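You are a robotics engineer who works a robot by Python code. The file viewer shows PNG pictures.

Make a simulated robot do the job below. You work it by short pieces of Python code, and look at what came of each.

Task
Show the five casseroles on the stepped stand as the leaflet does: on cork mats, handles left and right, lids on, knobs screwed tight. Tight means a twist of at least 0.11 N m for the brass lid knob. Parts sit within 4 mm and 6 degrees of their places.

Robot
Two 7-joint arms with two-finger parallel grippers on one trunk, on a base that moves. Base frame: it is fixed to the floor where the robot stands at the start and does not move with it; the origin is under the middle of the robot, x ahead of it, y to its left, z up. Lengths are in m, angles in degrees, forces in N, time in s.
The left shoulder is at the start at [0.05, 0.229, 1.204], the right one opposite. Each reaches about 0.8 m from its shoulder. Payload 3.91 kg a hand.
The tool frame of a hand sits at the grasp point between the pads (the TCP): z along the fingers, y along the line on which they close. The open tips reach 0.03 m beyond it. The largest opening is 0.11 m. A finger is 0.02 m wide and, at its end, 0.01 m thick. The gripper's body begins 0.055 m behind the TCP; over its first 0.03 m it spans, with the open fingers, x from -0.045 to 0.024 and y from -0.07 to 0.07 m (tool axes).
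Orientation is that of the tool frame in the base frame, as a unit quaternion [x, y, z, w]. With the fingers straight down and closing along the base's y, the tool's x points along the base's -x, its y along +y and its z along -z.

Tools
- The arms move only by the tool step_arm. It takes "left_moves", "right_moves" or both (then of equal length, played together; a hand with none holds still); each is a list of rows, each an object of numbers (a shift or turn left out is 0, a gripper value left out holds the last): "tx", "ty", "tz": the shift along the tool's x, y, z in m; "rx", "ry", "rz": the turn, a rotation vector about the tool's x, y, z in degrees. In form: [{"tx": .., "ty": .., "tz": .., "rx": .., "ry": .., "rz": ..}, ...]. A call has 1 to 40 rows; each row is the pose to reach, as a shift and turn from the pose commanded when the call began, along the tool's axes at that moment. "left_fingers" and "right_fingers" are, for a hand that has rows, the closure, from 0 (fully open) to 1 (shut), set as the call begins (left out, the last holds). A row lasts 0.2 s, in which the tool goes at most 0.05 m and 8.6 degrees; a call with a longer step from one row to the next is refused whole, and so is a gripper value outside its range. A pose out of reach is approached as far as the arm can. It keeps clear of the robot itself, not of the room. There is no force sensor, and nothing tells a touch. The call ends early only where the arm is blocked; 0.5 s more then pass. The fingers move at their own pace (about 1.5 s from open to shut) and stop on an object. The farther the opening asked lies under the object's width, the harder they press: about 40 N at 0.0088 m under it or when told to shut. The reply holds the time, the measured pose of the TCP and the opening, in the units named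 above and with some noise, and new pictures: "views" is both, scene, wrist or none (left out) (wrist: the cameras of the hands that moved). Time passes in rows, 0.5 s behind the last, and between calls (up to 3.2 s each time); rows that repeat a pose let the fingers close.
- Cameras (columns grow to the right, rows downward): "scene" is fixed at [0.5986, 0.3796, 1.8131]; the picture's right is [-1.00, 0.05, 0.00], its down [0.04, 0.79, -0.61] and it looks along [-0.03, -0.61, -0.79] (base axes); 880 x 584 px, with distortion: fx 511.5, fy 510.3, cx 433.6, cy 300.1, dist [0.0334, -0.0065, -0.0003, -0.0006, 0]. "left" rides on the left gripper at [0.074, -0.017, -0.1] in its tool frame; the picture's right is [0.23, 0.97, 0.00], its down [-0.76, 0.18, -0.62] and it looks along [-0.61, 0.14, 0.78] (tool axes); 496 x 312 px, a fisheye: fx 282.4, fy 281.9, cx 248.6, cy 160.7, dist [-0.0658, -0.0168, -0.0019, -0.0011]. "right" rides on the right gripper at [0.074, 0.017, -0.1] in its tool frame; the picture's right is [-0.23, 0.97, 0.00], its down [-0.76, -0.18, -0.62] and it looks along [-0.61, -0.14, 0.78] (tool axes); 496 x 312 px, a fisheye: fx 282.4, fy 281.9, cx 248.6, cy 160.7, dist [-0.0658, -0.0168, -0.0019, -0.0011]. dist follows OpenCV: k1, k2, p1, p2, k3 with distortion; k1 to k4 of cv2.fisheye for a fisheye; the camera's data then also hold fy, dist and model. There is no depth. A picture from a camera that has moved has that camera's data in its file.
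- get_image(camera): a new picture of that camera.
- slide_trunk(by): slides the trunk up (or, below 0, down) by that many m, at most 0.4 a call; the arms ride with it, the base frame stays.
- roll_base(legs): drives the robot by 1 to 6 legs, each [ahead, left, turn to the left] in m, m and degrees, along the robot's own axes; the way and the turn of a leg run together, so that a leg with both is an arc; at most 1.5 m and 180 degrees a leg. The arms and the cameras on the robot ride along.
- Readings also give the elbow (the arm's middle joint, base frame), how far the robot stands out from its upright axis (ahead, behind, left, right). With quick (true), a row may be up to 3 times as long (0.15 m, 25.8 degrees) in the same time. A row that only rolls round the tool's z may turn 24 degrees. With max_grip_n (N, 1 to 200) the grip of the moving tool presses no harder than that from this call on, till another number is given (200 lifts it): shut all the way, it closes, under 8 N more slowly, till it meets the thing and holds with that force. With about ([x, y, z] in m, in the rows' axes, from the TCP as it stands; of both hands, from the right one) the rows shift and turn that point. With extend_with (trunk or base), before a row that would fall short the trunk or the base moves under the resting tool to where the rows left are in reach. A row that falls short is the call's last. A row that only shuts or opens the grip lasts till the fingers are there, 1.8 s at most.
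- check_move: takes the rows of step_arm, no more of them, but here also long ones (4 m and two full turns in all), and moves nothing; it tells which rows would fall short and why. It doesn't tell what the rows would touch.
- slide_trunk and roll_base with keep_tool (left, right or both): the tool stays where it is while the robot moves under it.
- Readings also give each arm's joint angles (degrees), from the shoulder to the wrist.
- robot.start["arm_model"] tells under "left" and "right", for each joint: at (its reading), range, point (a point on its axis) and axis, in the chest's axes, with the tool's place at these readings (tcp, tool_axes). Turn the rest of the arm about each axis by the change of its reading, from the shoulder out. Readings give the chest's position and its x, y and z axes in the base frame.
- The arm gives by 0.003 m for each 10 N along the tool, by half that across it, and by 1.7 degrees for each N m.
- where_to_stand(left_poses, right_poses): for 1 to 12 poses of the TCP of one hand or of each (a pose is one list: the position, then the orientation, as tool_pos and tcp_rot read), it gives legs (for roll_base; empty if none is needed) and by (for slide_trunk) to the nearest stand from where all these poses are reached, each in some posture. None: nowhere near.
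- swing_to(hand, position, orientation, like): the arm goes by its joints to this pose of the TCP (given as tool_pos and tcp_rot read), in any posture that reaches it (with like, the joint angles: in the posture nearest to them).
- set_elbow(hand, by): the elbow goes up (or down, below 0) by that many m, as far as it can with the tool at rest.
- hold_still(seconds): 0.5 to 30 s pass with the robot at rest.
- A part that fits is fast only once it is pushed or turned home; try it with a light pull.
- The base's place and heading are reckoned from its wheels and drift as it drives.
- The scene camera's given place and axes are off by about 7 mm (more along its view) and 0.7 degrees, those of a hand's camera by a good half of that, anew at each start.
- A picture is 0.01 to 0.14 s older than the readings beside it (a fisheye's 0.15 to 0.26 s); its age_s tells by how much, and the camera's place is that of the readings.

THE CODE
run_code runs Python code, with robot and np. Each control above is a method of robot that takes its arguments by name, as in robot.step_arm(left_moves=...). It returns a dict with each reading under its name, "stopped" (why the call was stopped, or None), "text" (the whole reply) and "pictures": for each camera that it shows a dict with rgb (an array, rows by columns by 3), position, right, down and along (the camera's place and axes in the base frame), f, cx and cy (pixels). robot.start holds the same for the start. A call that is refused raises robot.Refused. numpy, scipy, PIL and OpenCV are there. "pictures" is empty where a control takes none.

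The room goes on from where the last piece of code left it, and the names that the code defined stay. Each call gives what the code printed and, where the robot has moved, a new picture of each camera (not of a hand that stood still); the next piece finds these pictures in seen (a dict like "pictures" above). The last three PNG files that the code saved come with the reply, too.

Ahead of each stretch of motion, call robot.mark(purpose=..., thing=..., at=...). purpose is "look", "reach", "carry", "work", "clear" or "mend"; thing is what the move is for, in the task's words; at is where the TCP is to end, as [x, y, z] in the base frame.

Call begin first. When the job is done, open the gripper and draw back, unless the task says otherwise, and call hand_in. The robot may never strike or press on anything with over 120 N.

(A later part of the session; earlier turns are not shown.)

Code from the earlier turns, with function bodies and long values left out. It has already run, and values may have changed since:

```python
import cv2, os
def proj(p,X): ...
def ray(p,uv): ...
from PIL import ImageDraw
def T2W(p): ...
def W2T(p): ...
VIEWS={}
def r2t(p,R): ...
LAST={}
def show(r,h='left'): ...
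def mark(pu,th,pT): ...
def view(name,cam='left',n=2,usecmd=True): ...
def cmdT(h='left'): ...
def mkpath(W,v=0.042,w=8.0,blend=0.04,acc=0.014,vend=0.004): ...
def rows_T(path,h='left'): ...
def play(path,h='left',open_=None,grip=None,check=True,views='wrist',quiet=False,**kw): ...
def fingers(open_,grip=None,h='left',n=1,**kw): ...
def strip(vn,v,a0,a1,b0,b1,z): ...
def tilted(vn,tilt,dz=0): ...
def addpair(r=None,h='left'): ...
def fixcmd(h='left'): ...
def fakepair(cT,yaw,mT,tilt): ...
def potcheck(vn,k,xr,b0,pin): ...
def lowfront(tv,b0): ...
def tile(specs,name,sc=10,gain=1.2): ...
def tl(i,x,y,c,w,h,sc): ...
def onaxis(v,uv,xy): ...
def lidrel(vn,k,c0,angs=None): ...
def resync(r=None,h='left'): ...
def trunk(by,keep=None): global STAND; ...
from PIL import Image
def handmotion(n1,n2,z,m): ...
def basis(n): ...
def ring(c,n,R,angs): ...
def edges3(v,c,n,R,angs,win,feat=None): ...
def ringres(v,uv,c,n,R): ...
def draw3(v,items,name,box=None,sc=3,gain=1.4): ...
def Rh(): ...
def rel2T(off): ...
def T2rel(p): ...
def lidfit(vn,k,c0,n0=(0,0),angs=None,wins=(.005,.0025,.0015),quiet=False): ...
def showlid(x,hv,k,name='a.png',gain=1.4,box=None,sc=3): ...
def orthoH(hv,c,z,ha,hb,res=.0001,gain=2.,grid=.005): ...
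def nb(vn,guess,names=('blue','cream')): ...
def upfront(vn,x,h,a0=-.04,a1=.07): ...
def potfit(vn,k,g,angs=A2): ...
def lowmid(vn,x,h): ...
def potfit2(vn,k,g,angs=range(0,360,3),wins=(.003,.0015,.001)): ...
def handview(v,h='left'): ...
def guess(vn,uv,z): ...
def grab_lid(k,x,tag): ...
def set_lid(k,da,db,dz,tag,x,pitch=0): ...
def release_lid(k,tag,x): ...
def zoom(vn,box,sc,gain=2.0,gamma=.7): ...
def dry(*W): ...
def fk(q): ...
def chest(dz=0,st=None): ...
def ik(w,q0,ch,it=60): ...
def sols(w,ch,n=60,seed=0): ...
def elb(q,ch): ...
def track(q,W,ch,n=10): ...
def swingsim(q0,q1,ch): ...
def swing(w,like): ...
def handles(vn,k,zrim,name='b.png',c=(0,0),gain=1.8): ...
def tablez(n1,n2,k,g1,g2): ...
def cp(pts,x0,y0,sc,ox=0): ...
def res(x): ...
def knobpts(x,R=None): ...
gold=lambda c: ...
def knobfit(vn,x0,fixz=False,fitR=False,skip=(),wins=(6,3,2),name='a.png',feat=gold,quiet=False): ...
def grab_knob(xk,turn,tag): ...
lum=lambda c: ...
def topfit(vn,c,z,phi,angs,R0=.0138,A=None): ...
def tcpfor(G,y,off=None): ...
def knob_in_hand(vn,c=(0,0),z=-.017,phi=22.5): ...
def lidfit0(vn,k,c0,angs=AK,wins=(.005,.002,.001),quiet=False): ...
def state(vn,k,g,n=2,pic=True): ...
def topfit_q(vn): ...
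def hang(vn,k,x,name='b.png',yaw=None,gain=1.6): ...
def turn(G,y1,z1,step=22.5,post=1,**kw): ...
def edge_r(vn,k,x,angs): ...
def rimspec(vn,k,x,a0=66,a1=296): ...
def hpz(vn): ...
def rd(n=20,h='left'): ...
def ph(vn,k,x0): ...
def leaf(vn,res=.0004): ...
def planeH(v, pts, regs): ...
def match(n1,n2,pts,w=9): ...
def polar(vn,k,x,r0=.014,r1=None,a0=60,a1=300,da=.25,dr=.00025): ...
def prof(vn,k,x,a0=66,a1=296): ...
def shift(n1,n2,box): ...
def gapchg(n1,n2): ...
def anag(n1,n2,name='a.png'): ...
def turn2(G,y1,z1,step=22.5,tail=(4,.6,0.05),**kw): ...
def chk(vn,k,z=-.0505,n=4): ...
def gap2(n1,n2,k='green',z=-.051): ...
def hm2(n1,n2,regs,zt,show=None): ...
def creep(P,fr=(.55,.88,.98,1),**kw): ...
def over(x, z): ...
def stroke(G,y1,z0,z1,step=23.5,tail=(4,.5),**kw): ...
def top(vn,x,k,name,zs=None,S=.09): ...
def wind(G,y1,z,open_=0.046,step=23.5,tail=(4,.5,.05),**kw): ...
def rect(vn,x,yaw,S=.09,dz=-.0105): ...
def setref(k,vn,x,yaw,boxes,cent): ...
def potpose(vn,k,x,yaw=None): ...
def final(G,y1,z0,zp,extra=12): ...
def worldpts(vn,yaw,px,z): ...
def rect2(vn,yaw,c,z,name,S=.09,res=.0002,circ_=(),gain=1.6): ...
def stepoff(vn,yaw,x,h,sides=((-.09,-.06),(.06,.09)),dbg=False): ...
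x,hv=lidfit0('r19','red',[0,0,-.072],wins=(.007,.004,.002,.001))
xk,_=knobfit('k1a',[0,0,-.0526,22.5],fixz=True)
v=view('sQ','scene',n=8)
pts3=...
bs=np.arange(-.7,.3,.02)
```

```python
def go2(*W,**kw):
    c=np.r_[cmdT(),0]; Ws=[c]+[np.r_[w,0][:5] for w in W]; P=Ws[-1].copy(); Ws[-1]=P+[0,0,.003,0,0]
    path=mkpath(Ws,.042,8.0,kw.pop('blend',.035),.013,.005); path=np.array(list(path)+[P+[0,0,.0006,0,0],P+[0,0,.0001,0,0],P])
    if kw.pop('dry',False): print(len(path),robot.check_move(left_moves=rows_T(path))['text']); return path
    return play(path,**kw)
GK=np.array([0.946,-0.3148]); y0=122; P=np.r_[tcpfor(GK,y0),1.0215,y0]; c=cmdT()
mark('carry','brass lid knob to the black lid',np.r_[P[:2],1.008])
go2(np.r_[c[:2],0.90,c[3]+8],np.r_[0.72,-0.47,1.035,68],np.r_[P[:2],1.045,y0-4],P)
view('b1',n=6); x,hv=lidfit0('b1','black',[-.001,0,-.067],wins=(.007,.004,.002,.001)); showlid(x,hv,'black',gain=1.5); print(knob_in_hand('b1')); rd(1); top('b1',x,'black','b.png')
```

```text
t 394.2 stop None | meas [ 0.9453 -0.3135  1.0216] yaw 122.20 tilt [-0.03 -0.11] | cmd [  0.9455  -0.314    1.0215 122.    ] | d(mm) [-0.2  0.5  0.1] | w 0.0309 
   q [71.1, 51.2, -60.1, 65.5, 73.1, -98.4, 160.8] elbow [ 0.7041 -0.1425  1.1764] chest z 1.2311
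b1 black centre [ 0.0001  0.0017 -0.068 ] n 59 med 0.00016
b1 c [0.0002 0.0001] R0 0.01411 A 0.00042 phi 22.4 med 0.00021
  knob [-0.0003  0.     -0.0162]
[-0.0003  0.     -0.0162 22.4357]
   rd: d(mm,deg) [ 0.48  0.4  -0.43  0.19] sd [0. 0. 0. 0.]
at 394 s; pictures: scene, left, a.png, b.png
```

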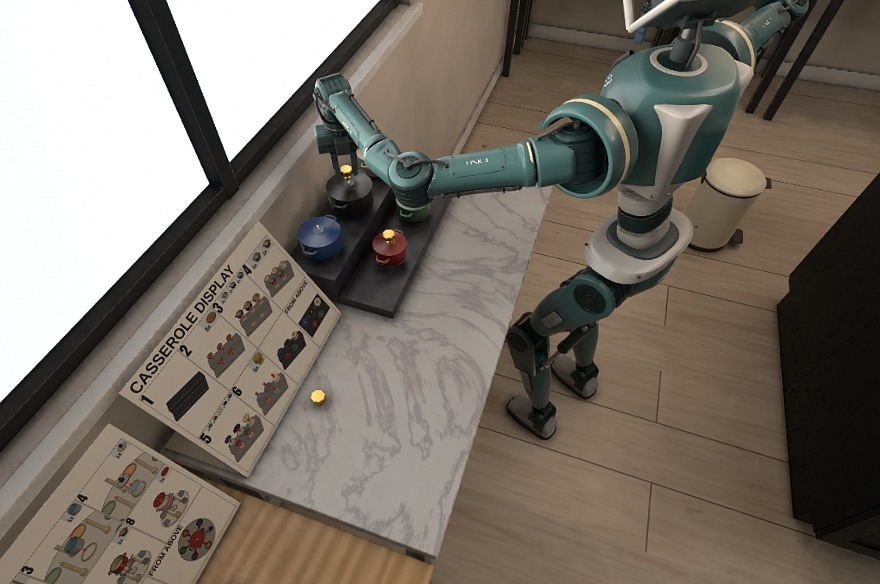

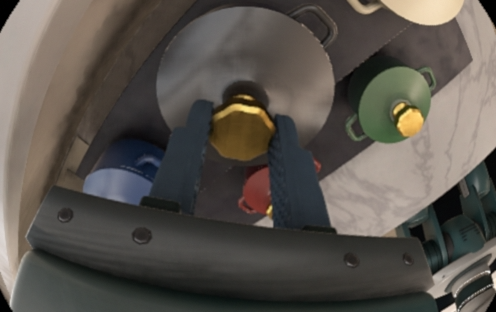

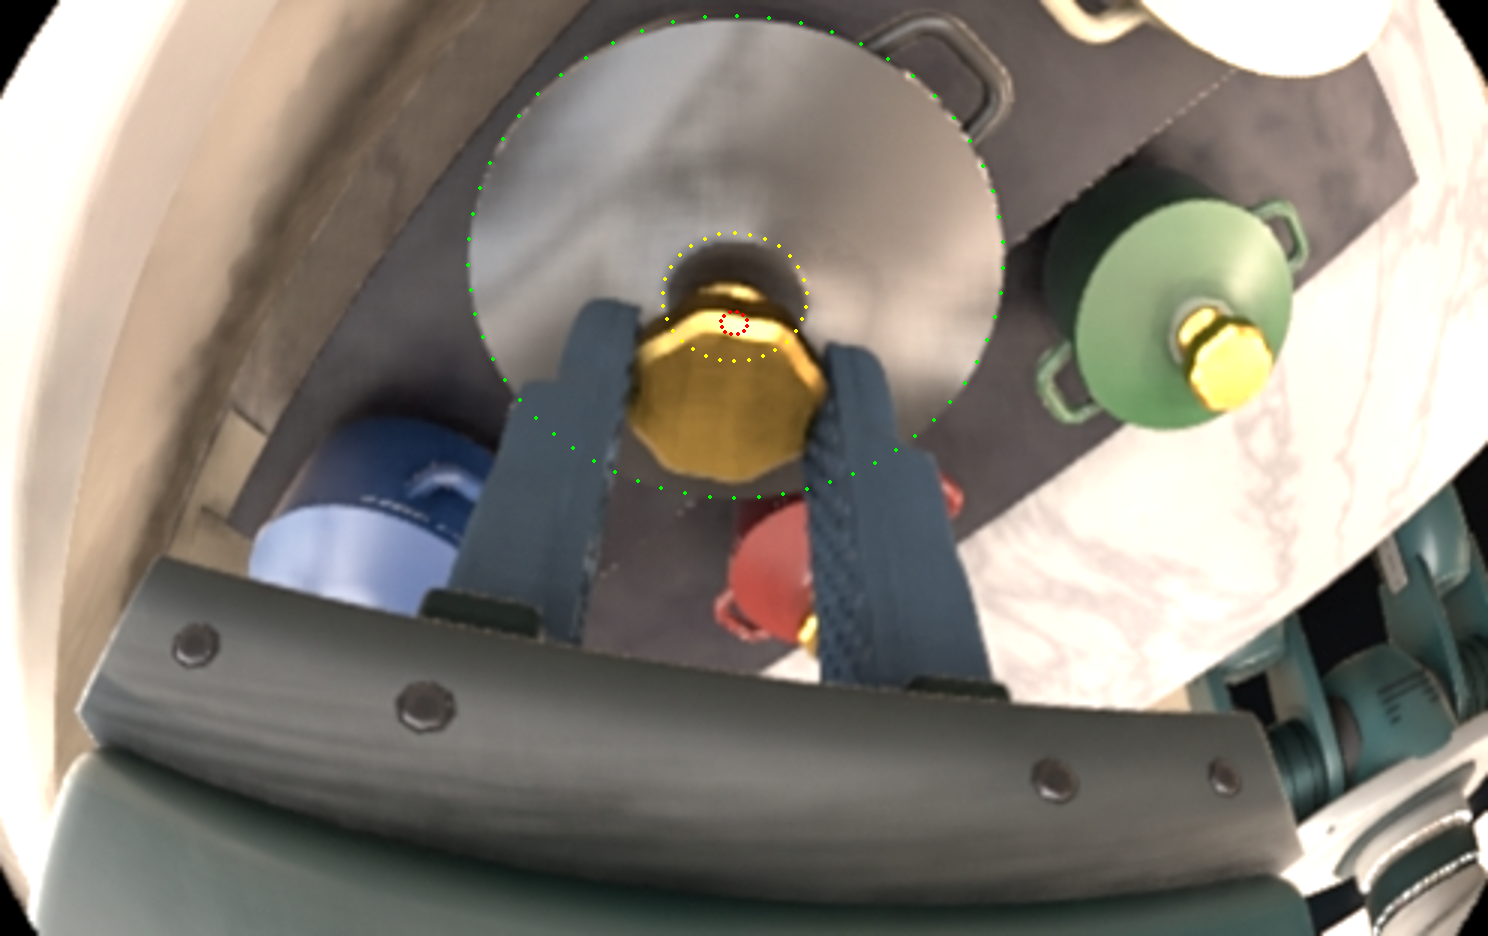

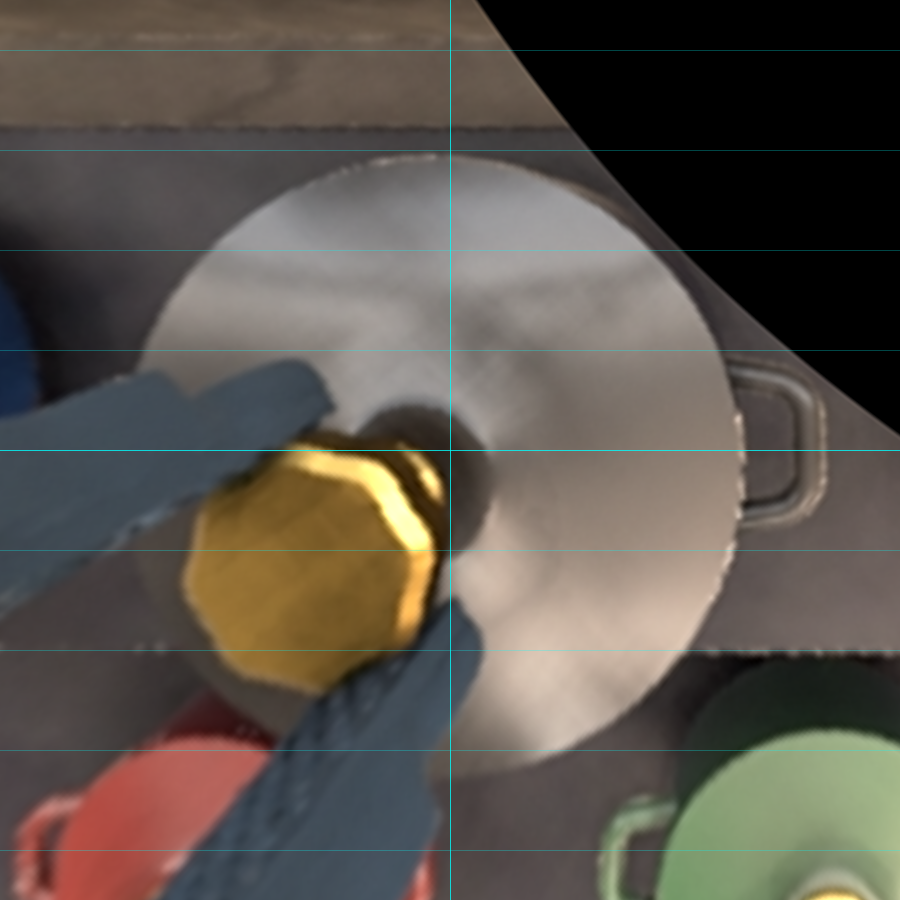

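```python
vb=VIEWS['b1']; cam=W2T(vb['position']); sc=W2T(VIEWS['sQ']['position'])
for nm,ph,ps in [('front top edge',[[62/3,420/3],[85/3,250/3]],[[160+640/4,60+250/4],[160+380/4,60+598/4]])]:
    dh=W2T(ray(vb,np.array(ph))); ds=W2T(ray(VIEWS['sQ'],np.array(ps)))
    for a in dh:
        for b in ds[:1]:
            t=np.linalg.solve(np.array([[a[0],-b[0]],[a[2],-b[2]]]),[sc[0]-cam[0],sc[2]-cam[2]]); print(nm,np.round(cam+t[0]*a,3))
im=np.clip(vb['f32'][:260,:140]*0.95,0,255).astype(np.uint8); Image.fromarray(cv2.resize(im,None,fx=4,fy=4,interpolation=cv2.INTER_CUBIC)).save('a.png')
def yawof(vn):
    p,R=r2t(*VIEWS[vn]['read']); return p,np.degrees(np.arctan2(-R[0,1],R[1,1]))
for vn in ['lk12','lk13','lk14','lk15','lb6','lb7','lc5','lc6']: p,yy=yawof(vn); print(vn,np.round(p,4),round(yy,1))
p,yy=yawof('lk15'); xx,_=lidfit0('lk15','black',[0,0,.9533-p[2]],wins=(.008,.004,.002,.001)); top('lk15',xx,'black','b.png',yy)
```

```text
front top edge [ 0.986 -0.414  1.138]
front top edge [ 0.983 -0.41   1.141]
lk12 [ 0.9486 -0.3165  1.0067] -0.1
lk13 [ 0.9471 -0.3149  0.9951] -0.1
lk14 [ 0.9472 -0.3151  0.9951] -0.1
lk15 [ 0.947  -0.3156  1.0109] -0.0
lb6 [ 0.9466 -0.1488  0.988 ] -0.0
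lb7 [ 0.9458 -0.1501  0.993 ] 0.1
lc5 [ 0.9505 -0.4809  1.0075] -0.0
lc6 [ 0.946  -0.479   0.9903] 0.0
lk15 black centre [-0.0005  0.0004 -0.0562] n 68 med 0.00011
at 394 s; pictures: a.png, b.png
```

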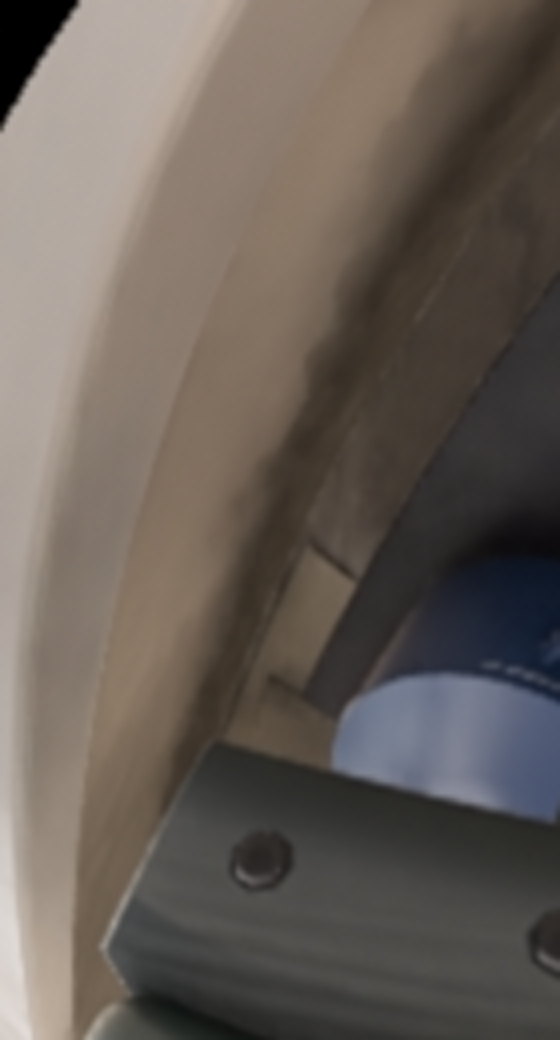

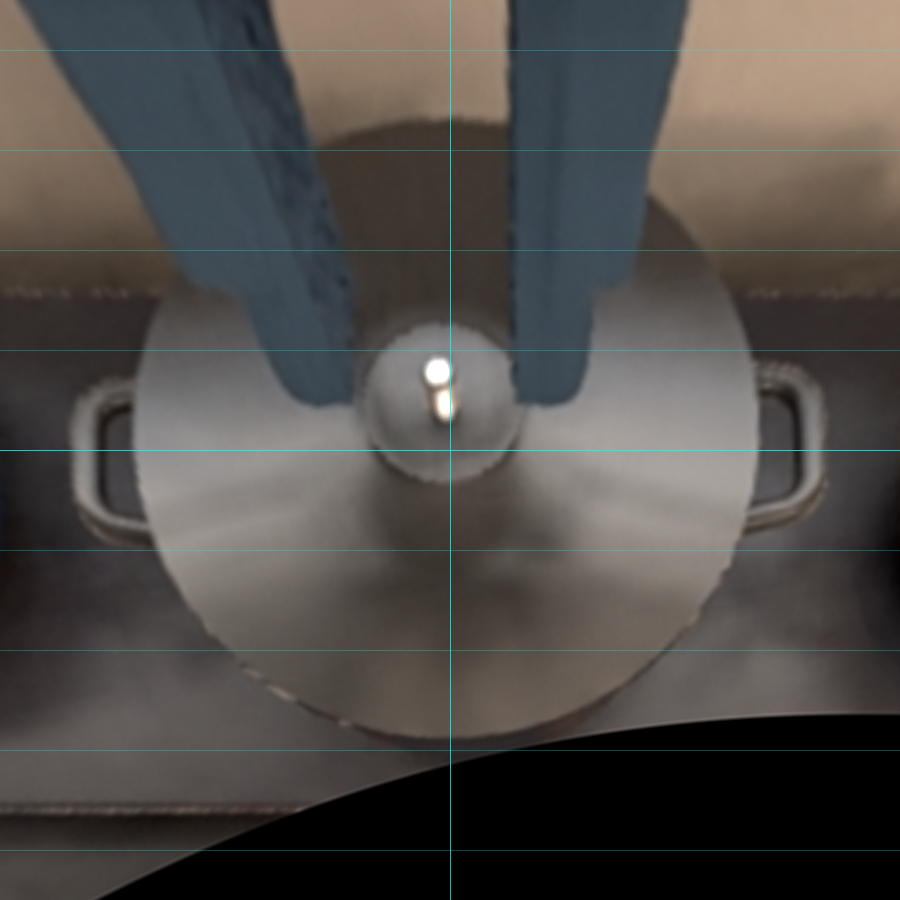

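```python
print(np.round(cam,3))
for nm,ph,ps in [('top edge',[[50/4,480/4],[160/4,160/4],[22/4,700/4]],[160+630/4,60+258/4]),('bottom edge',[[130/4,560/4],[220/4,280/4],[85/4,780/4]],[160+640/4,60+290/4])]:
    dh=W2T(ray(vb,np.array(ph))); b=W2T(ray(VIEWS['sQ'],np.array([ps])))[0]
    for a in dh:
        t=np.linalg.solve(np.array([[a[0],-b[0]],[a[2],-b[2]]]),[sc[0]-cam[0],sc[2]-cam[2]]); print(nm,'slope %.2f vs %.2f'%(a[0]/-a[2],b[0]/-b[2]),np.round(cam+t[0]*a,3))
```

```text
[ 0.995 -0.39   1.122]
top edge slope 0.66 vs 0.85 [ 0.972 -0.437  1.157]
top edge slope 0.62 vs 0.85 [ 0.976 -0.412  1.152]
top edge slope 0.67 vs 0.85 [ 0.97  -0.463  1.159]
bottom edge slope 0.45 vs 0.82 [ 1.009 -0.347  1.089]
bottom edge slope 0.45 vs 0.82 [ 1.009 -0.364  1.089]
bottom edge slope 0.47 vs 0.82 [ 1.011 -0.322  1.087]
at 394 s; pictures: none, as the robot has not moved
```

```python
KO=np.array([-.0005,0,-.0162])
creep(over(x,1.0170))
view('b2',n=6); x,hv=lidfit0('b2','black',[-.0005,0,-.063],wins=(.005,.002,.001)); showlid(x,hv,'black',gain=1.5); rd(1)
```

```text
Traceback (most recent call last):
  File "code248", line 3, in creep
    c=cmdT(); P=np.r_[P,c[len(P):]]; return play(np.array([np.r_[c+(P-c)*f,0] for f in fr]),**kw)
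                                            ~~~~^^^^^^^^^^^^^^^^^^^^^^^^^^^^^^^^^^^^^^^^^^^^^^^^^
  File "code50", line 53, in play
    if not quiet: show(r,h)
                  ~~~~^^^^^
  File "code19", line 43, in show
    print('t',r['t'],'stop',r['stopped'],'| meas',p,'yaw %.2f'%yawof(R),'tilt',np.round(tiltof(R),2),'| cmd',c,'| d(mm)',np.round((p-c[:3])*1000,1),'| w',r[h+'_gripper_width'],'\n   q',r[h+'_joint angles'],'elbow',r2t(np.array(r[h+'_elbow']),np.eye(3))[0],'chest z',r['chest position'][2])
                                                               ~~~~~^^^
  File "code273", line 9, in yawof
    p,R=r2t(*VIEWS[vn]['read']); return p,np.degrees(np.arctan2(-R[0,1],R[1,1]))
             ~~~~~^^^^
TypeError: unhashable type: 'numpy.ndarray'
at 395 s; pictures: scene, left
```

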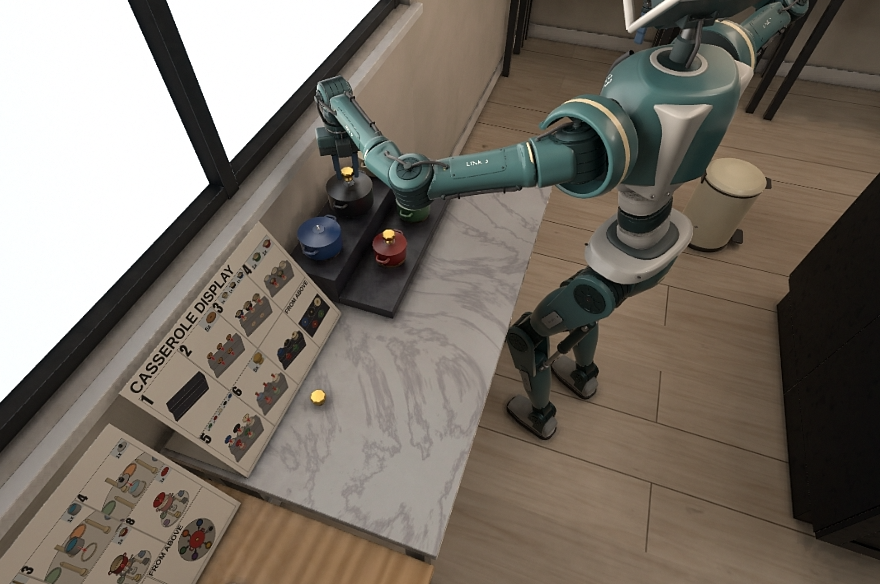

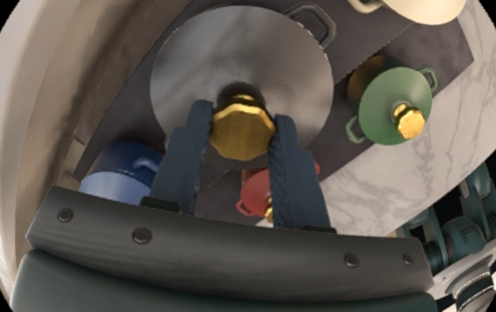

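```python
def poseof(vn):
    p,R=r2t(*VIEWS[vn]['read']); return p,np.degrees(np.arctan2(-R[0,1],R[1,1]))
def yawof(R): return np.degrees(np.arctan2(-R[0,1],R[1,1]))
show(LAST['r'],'left'); print(cmdT())
view('b2',n=6); x,hv=lidfit0('b2','black',[-.0005,0,-.063],wins=(.005,.002,.001)); showlid(x,hv,'black',gain=1.5); rd(1)
```

```text
t 395.4 stop None | meas [ 0.9438 -0.3141  1.0164] yaw 122.20 tilt [-0.03 -0.11] | cmd [  0.9438  -0.3144   1.017  122.    ] | d(mm) [ 0.1  0.3 -0.6] | w 0.0309 
   q [70.3, 51.4, -60.1, 66.1, 73.1, -97.8, 161.1] elbow [ 0.6998 -0.1427  1.1727] chest z 1.2311
[  0.9438  -0.3144   1.017  122.    ]
b2 black centre [ 0.     -0.0009 -0.0624] n 58 med 0.00016
   rd: d(mm,deg) [ 0.13  1.12 -0.45  0.11] sd [0. 0. 0. 0.]
at 395 s; pictures: a.png
```

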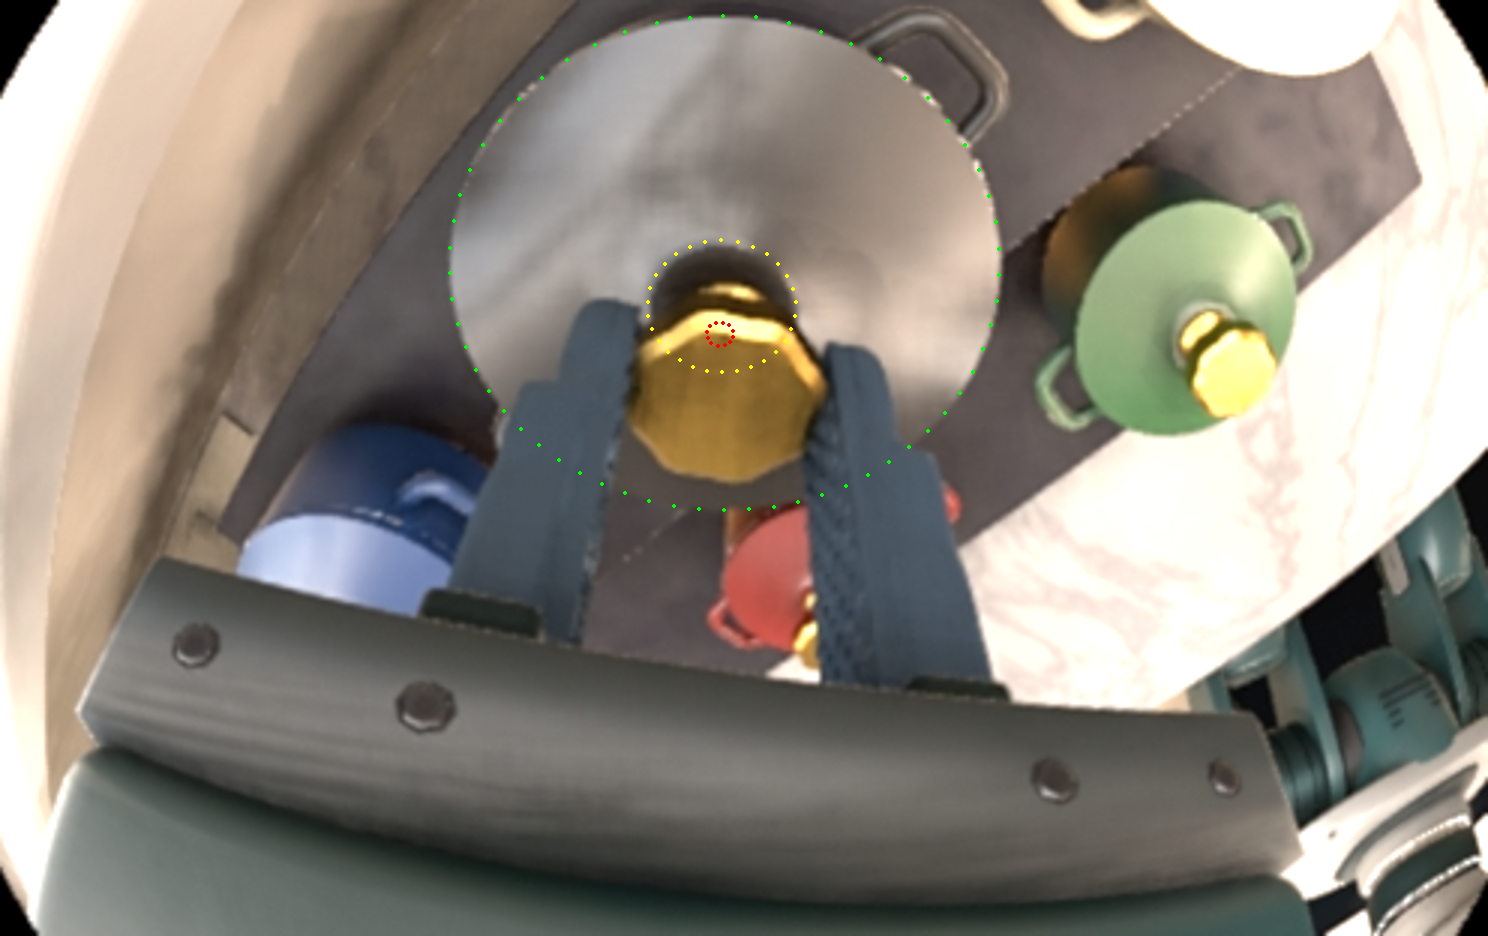

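```python
P=over(x,1.0058); c=cmdT(); P[:2]=c[:2]+(P[:2]-c[:2])*.8
play(np.array([np.r_[P[:2] if i else c[:2]+(P[:2]-c[:2])*.8,z,P[3],0] for i,z in enumerate((1.0152,1.0125,1.0097,1.0072,1.0060,1.0058))]))
x=state('b3','black',[0,0,-.054],n=6); rd(1); top('b3',x,'black','b.png')
def sillslope(vn):
    v=VIEWS[vn]; g=cv2.GaussianBlur(v['f32'].mean(2),(0,0),1.0); out=[]
    for row in (60,80,100,120):
        p=g[row,:70]; d=np.gradient(p); out.append(np.round(d[5:65],1))
    return out
im=np.hstack([np.clip(VIEWS[n]['f32'][:260,:100]*0.95,0,255).astype(np.uint8) for n in ('b1','b3')]); Image.fromarray(cv2.resize(im,None,fx=4,fy=4,interpolation=cv2.INTER_CUBIC)).save('c.png')
```

```text
t 396.8 stop None | meas [ 0.9448 -0.3127  1.0086] yaw 122.03 tilt [0. 0.] | cmd [  0.9441  -0.3137   1.0058 122.    ] | d(mm) [0.6 1.  2.8] | w 0.0309 
   q [69.3, 51.6, -60.0, 66.1, 72.8, -96.8, 161.0] elbow [ 0.6997 -0.1387  1.1685] chest z 1.2312
b3 yaw 122 lid [ -0.9   0.1 -54.6] knob [ -0.2  -0.  -16.3] phi 21.6 | knob top above lid edge 38.2
   rd: d(mm,deg) [0.2  1.33 3.4  0.23] sd [0. 0. 0. 0.]
at 397 s; pictures: scene, left, a.png, b.png, c.png
```

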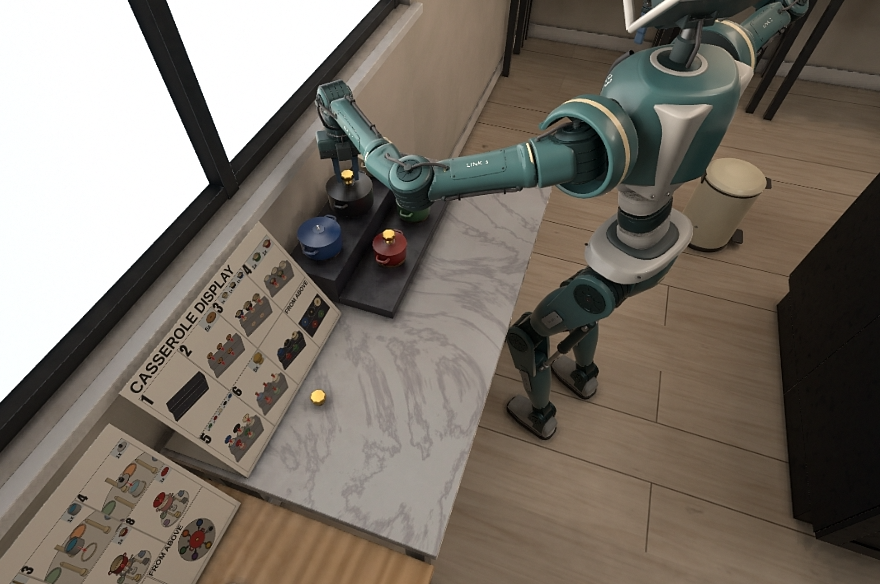

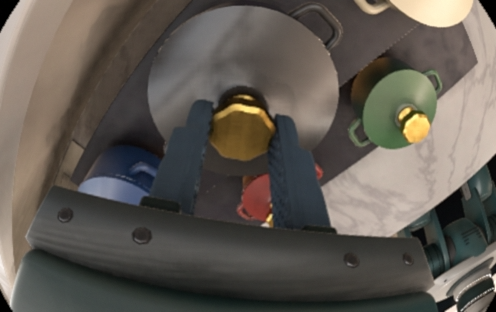

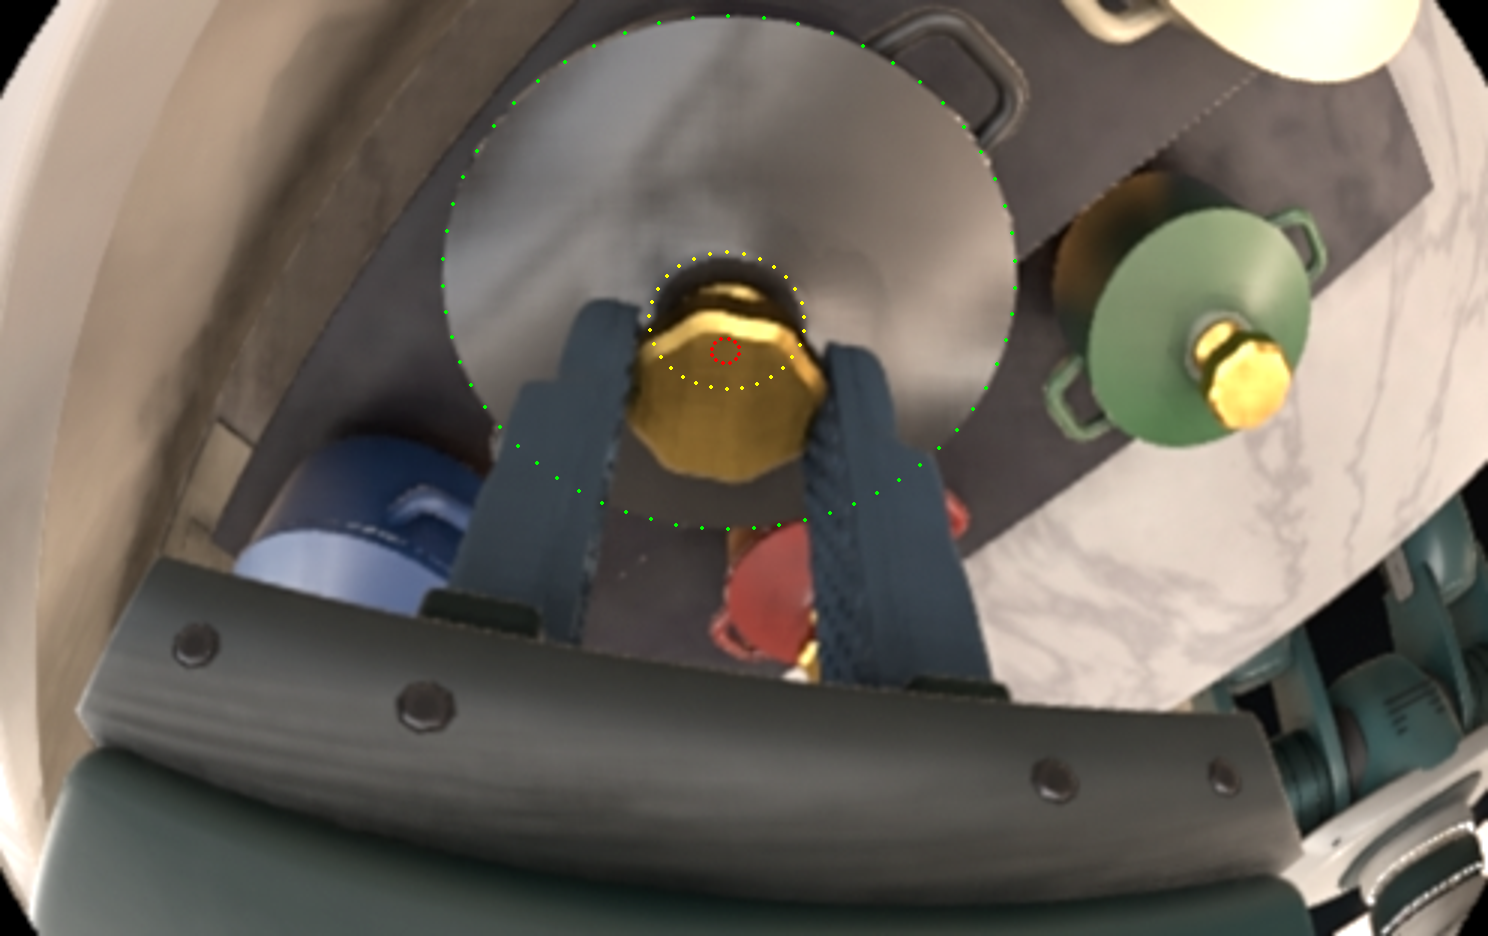

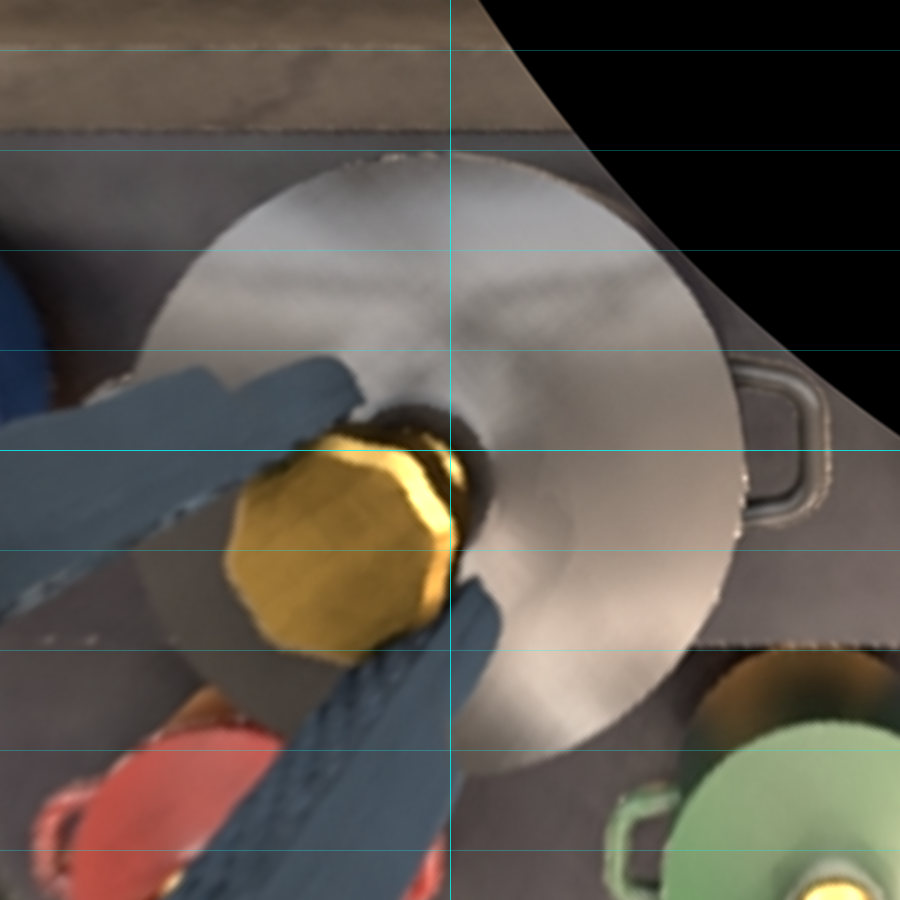

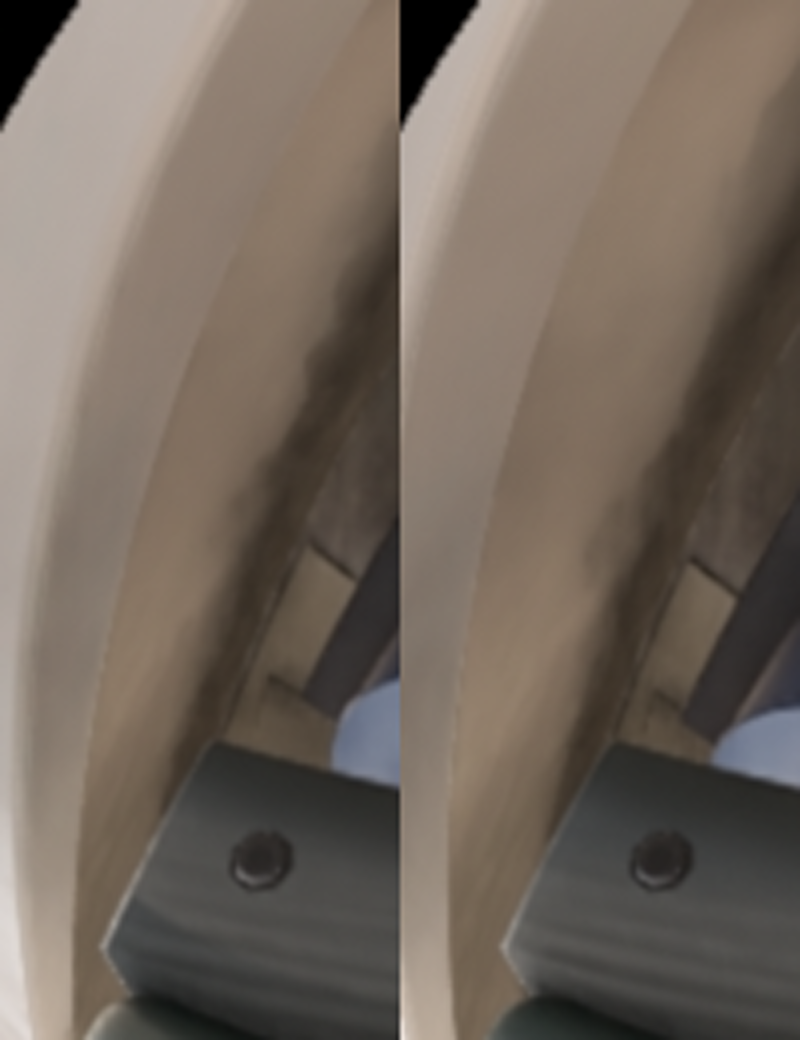

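```python
def slopes(vn,px):
    d=W2T(ray(VIEWS[vn],np.array(px)/4-.4)); return d[:,0]/-d[:,2]
c1=W2T(VIEWS['b1']['position']); c3=W2T(VIEWS['b3']['position']); c3[2]=c1[2]-.0134
for nm,p1,p3 in [('top',[[160,160],[98,320]],[[72,160],[22,330]]),('bottom',[[220,280],[130,560],[88,780]],[[145,310],[82,560],[55,780]])]:
    s1=slopes('b1',p1); s3=slopes('b3',p3); a,b=s1.mean(),s3.mean()
    z=(c3[0]+b*c3[2]-c1[0]-a*c1[2])/(b-a); print(nm,np.round(s1,3),np.round(s3,3),'a %.3f z %.3f'%(c1[0]+a*(c1[2]-z),z))
```

```text
top [0.625 0.637] [0.802 0.806] a 1.039 z 1.051
bottom [0.452 0.452 0.462] [0.555 0.553 0.558] a 1.035 z 1.033
at 397 s; pictures: none, as the robot has not moved
```

```python
def padview(vn,w):
    hv=handview(VIEWS[vn]); ims=[]
    for y in (-w/2,w/2):
        xs=np.arange(-.02,.02,.0001); zs=np.arange(.02,-.045,-.0001); Zz,Xx=np.meshgrid(zs,xs,indexing='ij')
        P=np.stack([Xx.ravel(),np.full(Xx.size,y),Zz.ravel()],1); uv=proj(hv,T2W(P)).astype(np.float32).reshape(len(zs),len(xs),2)
        im=Image.fromarray(np.clip(cv2.remap(VIEWS[vn]['f32'].astype(np.float32),uv[...,0],uv[...,1],cv2.INTER_CUBIC)*2.2,0,255).astype(np.uint8)); d=ImageDraw.Draw(im,'RGBA')
        for g in (100,200,300): d.line([(g,0),(g,650)],fill=(255,255,0,120))
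        d.line([(0,500),(400,500)],fill=(255,255,0,120)); ims.append(np.array(im))
    return np.hstack(ims)
Image.fromarray(np.hstack([padview('r12',.1081),padview('r19',.1003)])).save('a.png')
```

```text
at 397 s; pictures: a.png
```

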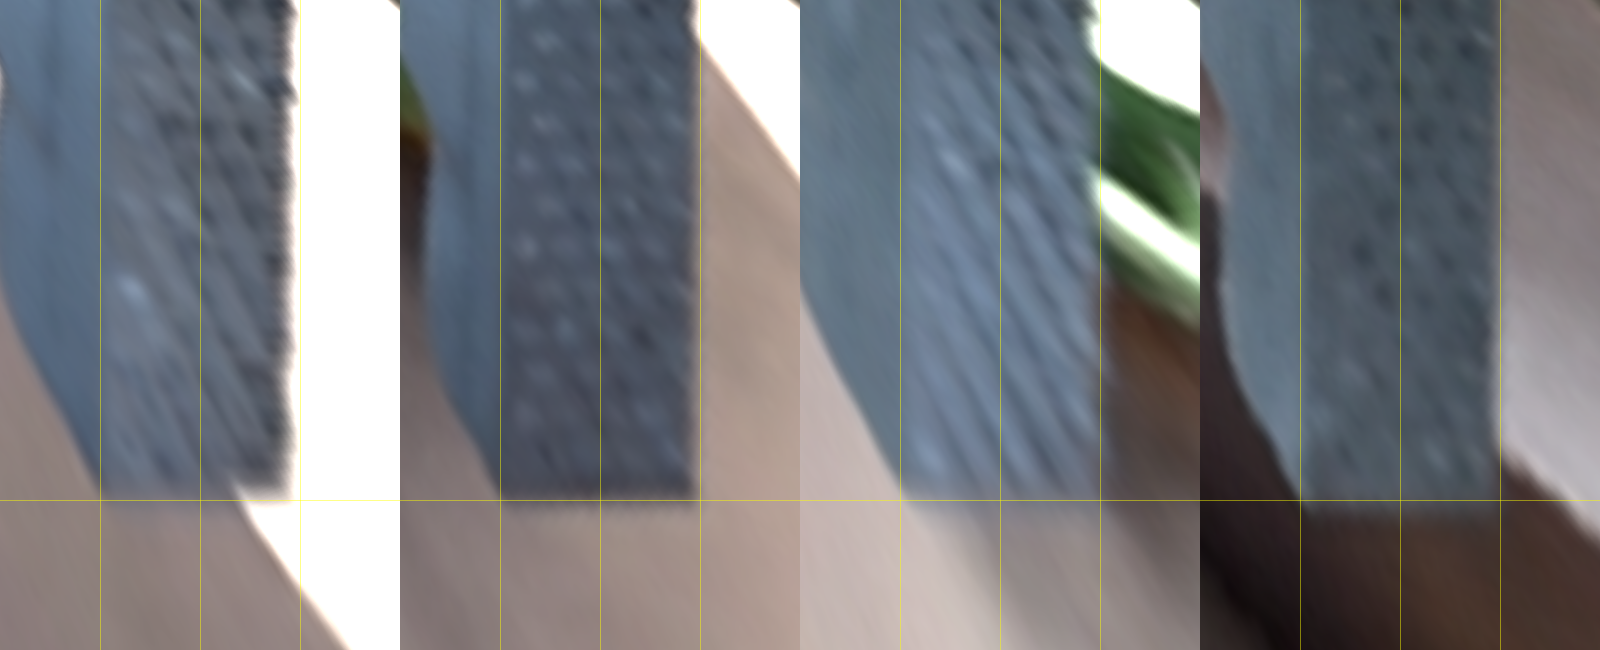

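```python
EX=np.array([.0013,0])
setref('black','lk15',xx,0.0,[(62,385,125,550),(765,355,838,535)],[(87,460),(811,445)])
GK=np.array([0.9451,-0.3152]); KO=np.array([-.0019,0,-.0162])
print(np.round(tcpfor(GK,122),4),cmdT())
mark('work','brass lid knob on the black lid',np.r_[GK,1.004])
try: stroke(GK,-193,1.0056,1.0047,step=22.5,tail=(4,.5))
except robot.Refused as e: print('refused',e)
view('b4',n=4); x,hv=lidfit0('b4','black',[-.0005,0,-.054],wins=(.005,.002,.001)); top('b4',x,'black','a.png')
```

```text
[ 0.9441 -0.3136] [  0.9441  -0.3137   1.0058 122.    ]
t 400.5 stop None | meas [ 0.9436 -0.3138  1.0069] yaw 167.17 tilt [0.11 0.01] | cmd [   0.9432   -0.3148    1.0047 -193.    ] | d(mm) [0.3 1.  2.2] | w 0.0309 
   q [76.8, 53.4, -74.5, 66.2, 80.8, -91.1, -152.6] elbow [ 0.7012 -0.1348  1.1953] chest z 1.2339
b4 black centre [-0.0009  0.     -0.0536] n 69 med 0.00010
at 401 s; pictures: scene, left, a.png
```

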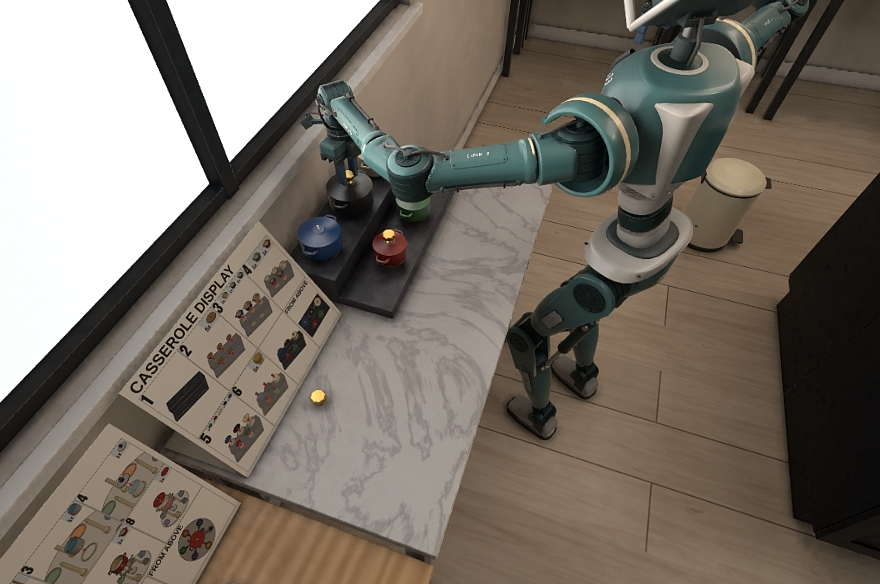

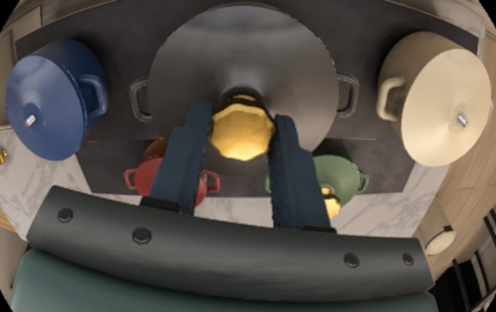

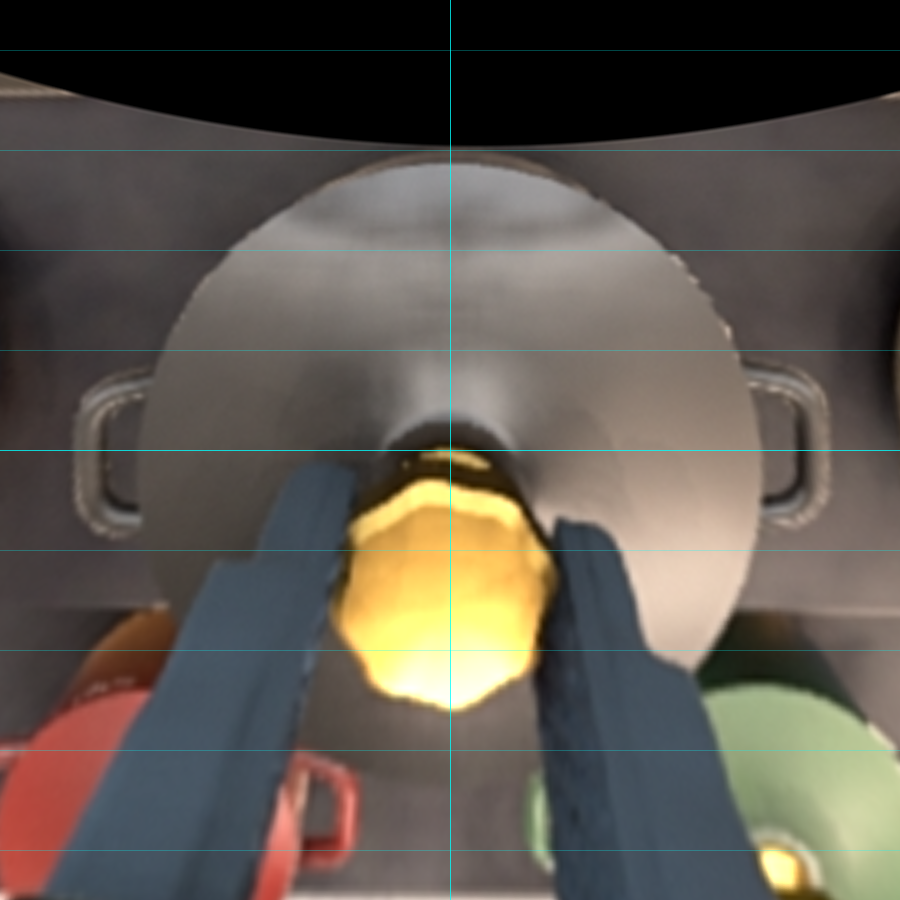

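```python
setref('black',"b4",x,-193,[(66,375,128,545),(770,355,838,535)],[(90,452),(814,444)])
KO=np.array([0,0,-.0165])
def cycle(G,k,tag,y0,y1,zg,press=.0030,tail=(4,.5)):
    wind(G,y0,zg,tail=(4,.3),quiet=True)
    fingers(0.0,200); view(tag+'a',n=3); xa,_=lidfit0(tag+'a',k,[0,0,-.053],wins=(.005,.002,.001))
    stroke(G,y1,zg-press,zg-press-(y0-y1)/360*.001,tail=tail)
    view(tag,n=4); x,_=lidfit0(tag,k,[0,0,-.053],wins=(.005,.002,.001)); return x,potpose(tag,k,x)
x,(a,pc)=cycle(GK,'black','b5',122,-193,1.0076)
if a>-1.5: x,(a,pc)=cycle(GK,'black','b6',122,-193,1.0067); top('b6',x,'black','a.png')
```

```text
t 405.3 stop None | meas [ 0.9455 -0.3146  1.006 ] yaw 122.03 tilt [-0.22  0.07] | cmd [  0.9451  -0.3152   1.0076 122.    ] | d(mm) [ 0.4  0.6 -1.6] | w 0.0308 
   q [68.8, 50.6, -59.0, 65.1, 71.9, -97.2, 160.5] elbow [ 0.7009 -0.1462  1.1693] chest z 1.2343
b5a black centre [ 0.0008 -0.0001 -0.0536] n 56 med 0.00018
t 408.7 stop None | meas [ 0.9443 -0.3148  1.008 ] yaw 166.91 tilt [ 0.02 -0.23] | cmd [   0.9451   -0.3152    1.0037 -193.    ] | d(mm) [-0.8  0.4  4.3] | w 0.0308 
   q [76.0, 52.8, -72.8, 65.2, 80.0, -91.8, -153.4] elbow [ 0.7011 -0.1379  1.1883] chest z 1.2339
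b5 black centre [ 0.0017  0.     -0.0531] n 64 med 0.00009
   pot angle -1.3  centre from lid (mm) [ 0.4 -0.3] lid [ 0.9435 -0.3148] pot [ 0.9439 -0.3151] q [0.95 0.98]
t 413.4 stop None | meas [ 0.9438 -0.3146  1.0082] yaw 122.04 tilt [-0.33  0.1 ] | cmd [  0.9451  -0.3152   1.0067 122.    ] | d(mm) [-1.3  0.6  1.5] | w 0.0306 
   q [69.5, 51.1, -60.7, 65.3, 73.1, -96.3, 160.7] elbow [ 0.699  -0.143   1.1695] chest z 1.234
b6a black centre [ 0.0008 -0.     -0.0531] n 57 med 0.00011
t 416.8 stop None | meas [ 0.945  -0.316   1.0066] yaw 167.17 tilt [-0.1  -0.12] | cmd [   0.9451   -0.3152    1.0028 -193.    ] | d(mm) [-0.1 -0.8  3.8] | w 0.0306 
   q [76.2, 52.9, -73.8, 65.2, 80.6, -91.1, -153.3] elbow [ 0.7025 -0.1402  1.1927] chest z 1.2354
b6 black centre [ 0.0008  0.     -0.0523] n 66 med 0.00009
   pot angle -0.3  centre from lid (mm) [ 0.4 -0.2] lid [ 0.9443 -0.315 ] pot [ 0.9447 -0.3152] q [0.96 0.97]
at 417 s; pictures: scene, a.png
```

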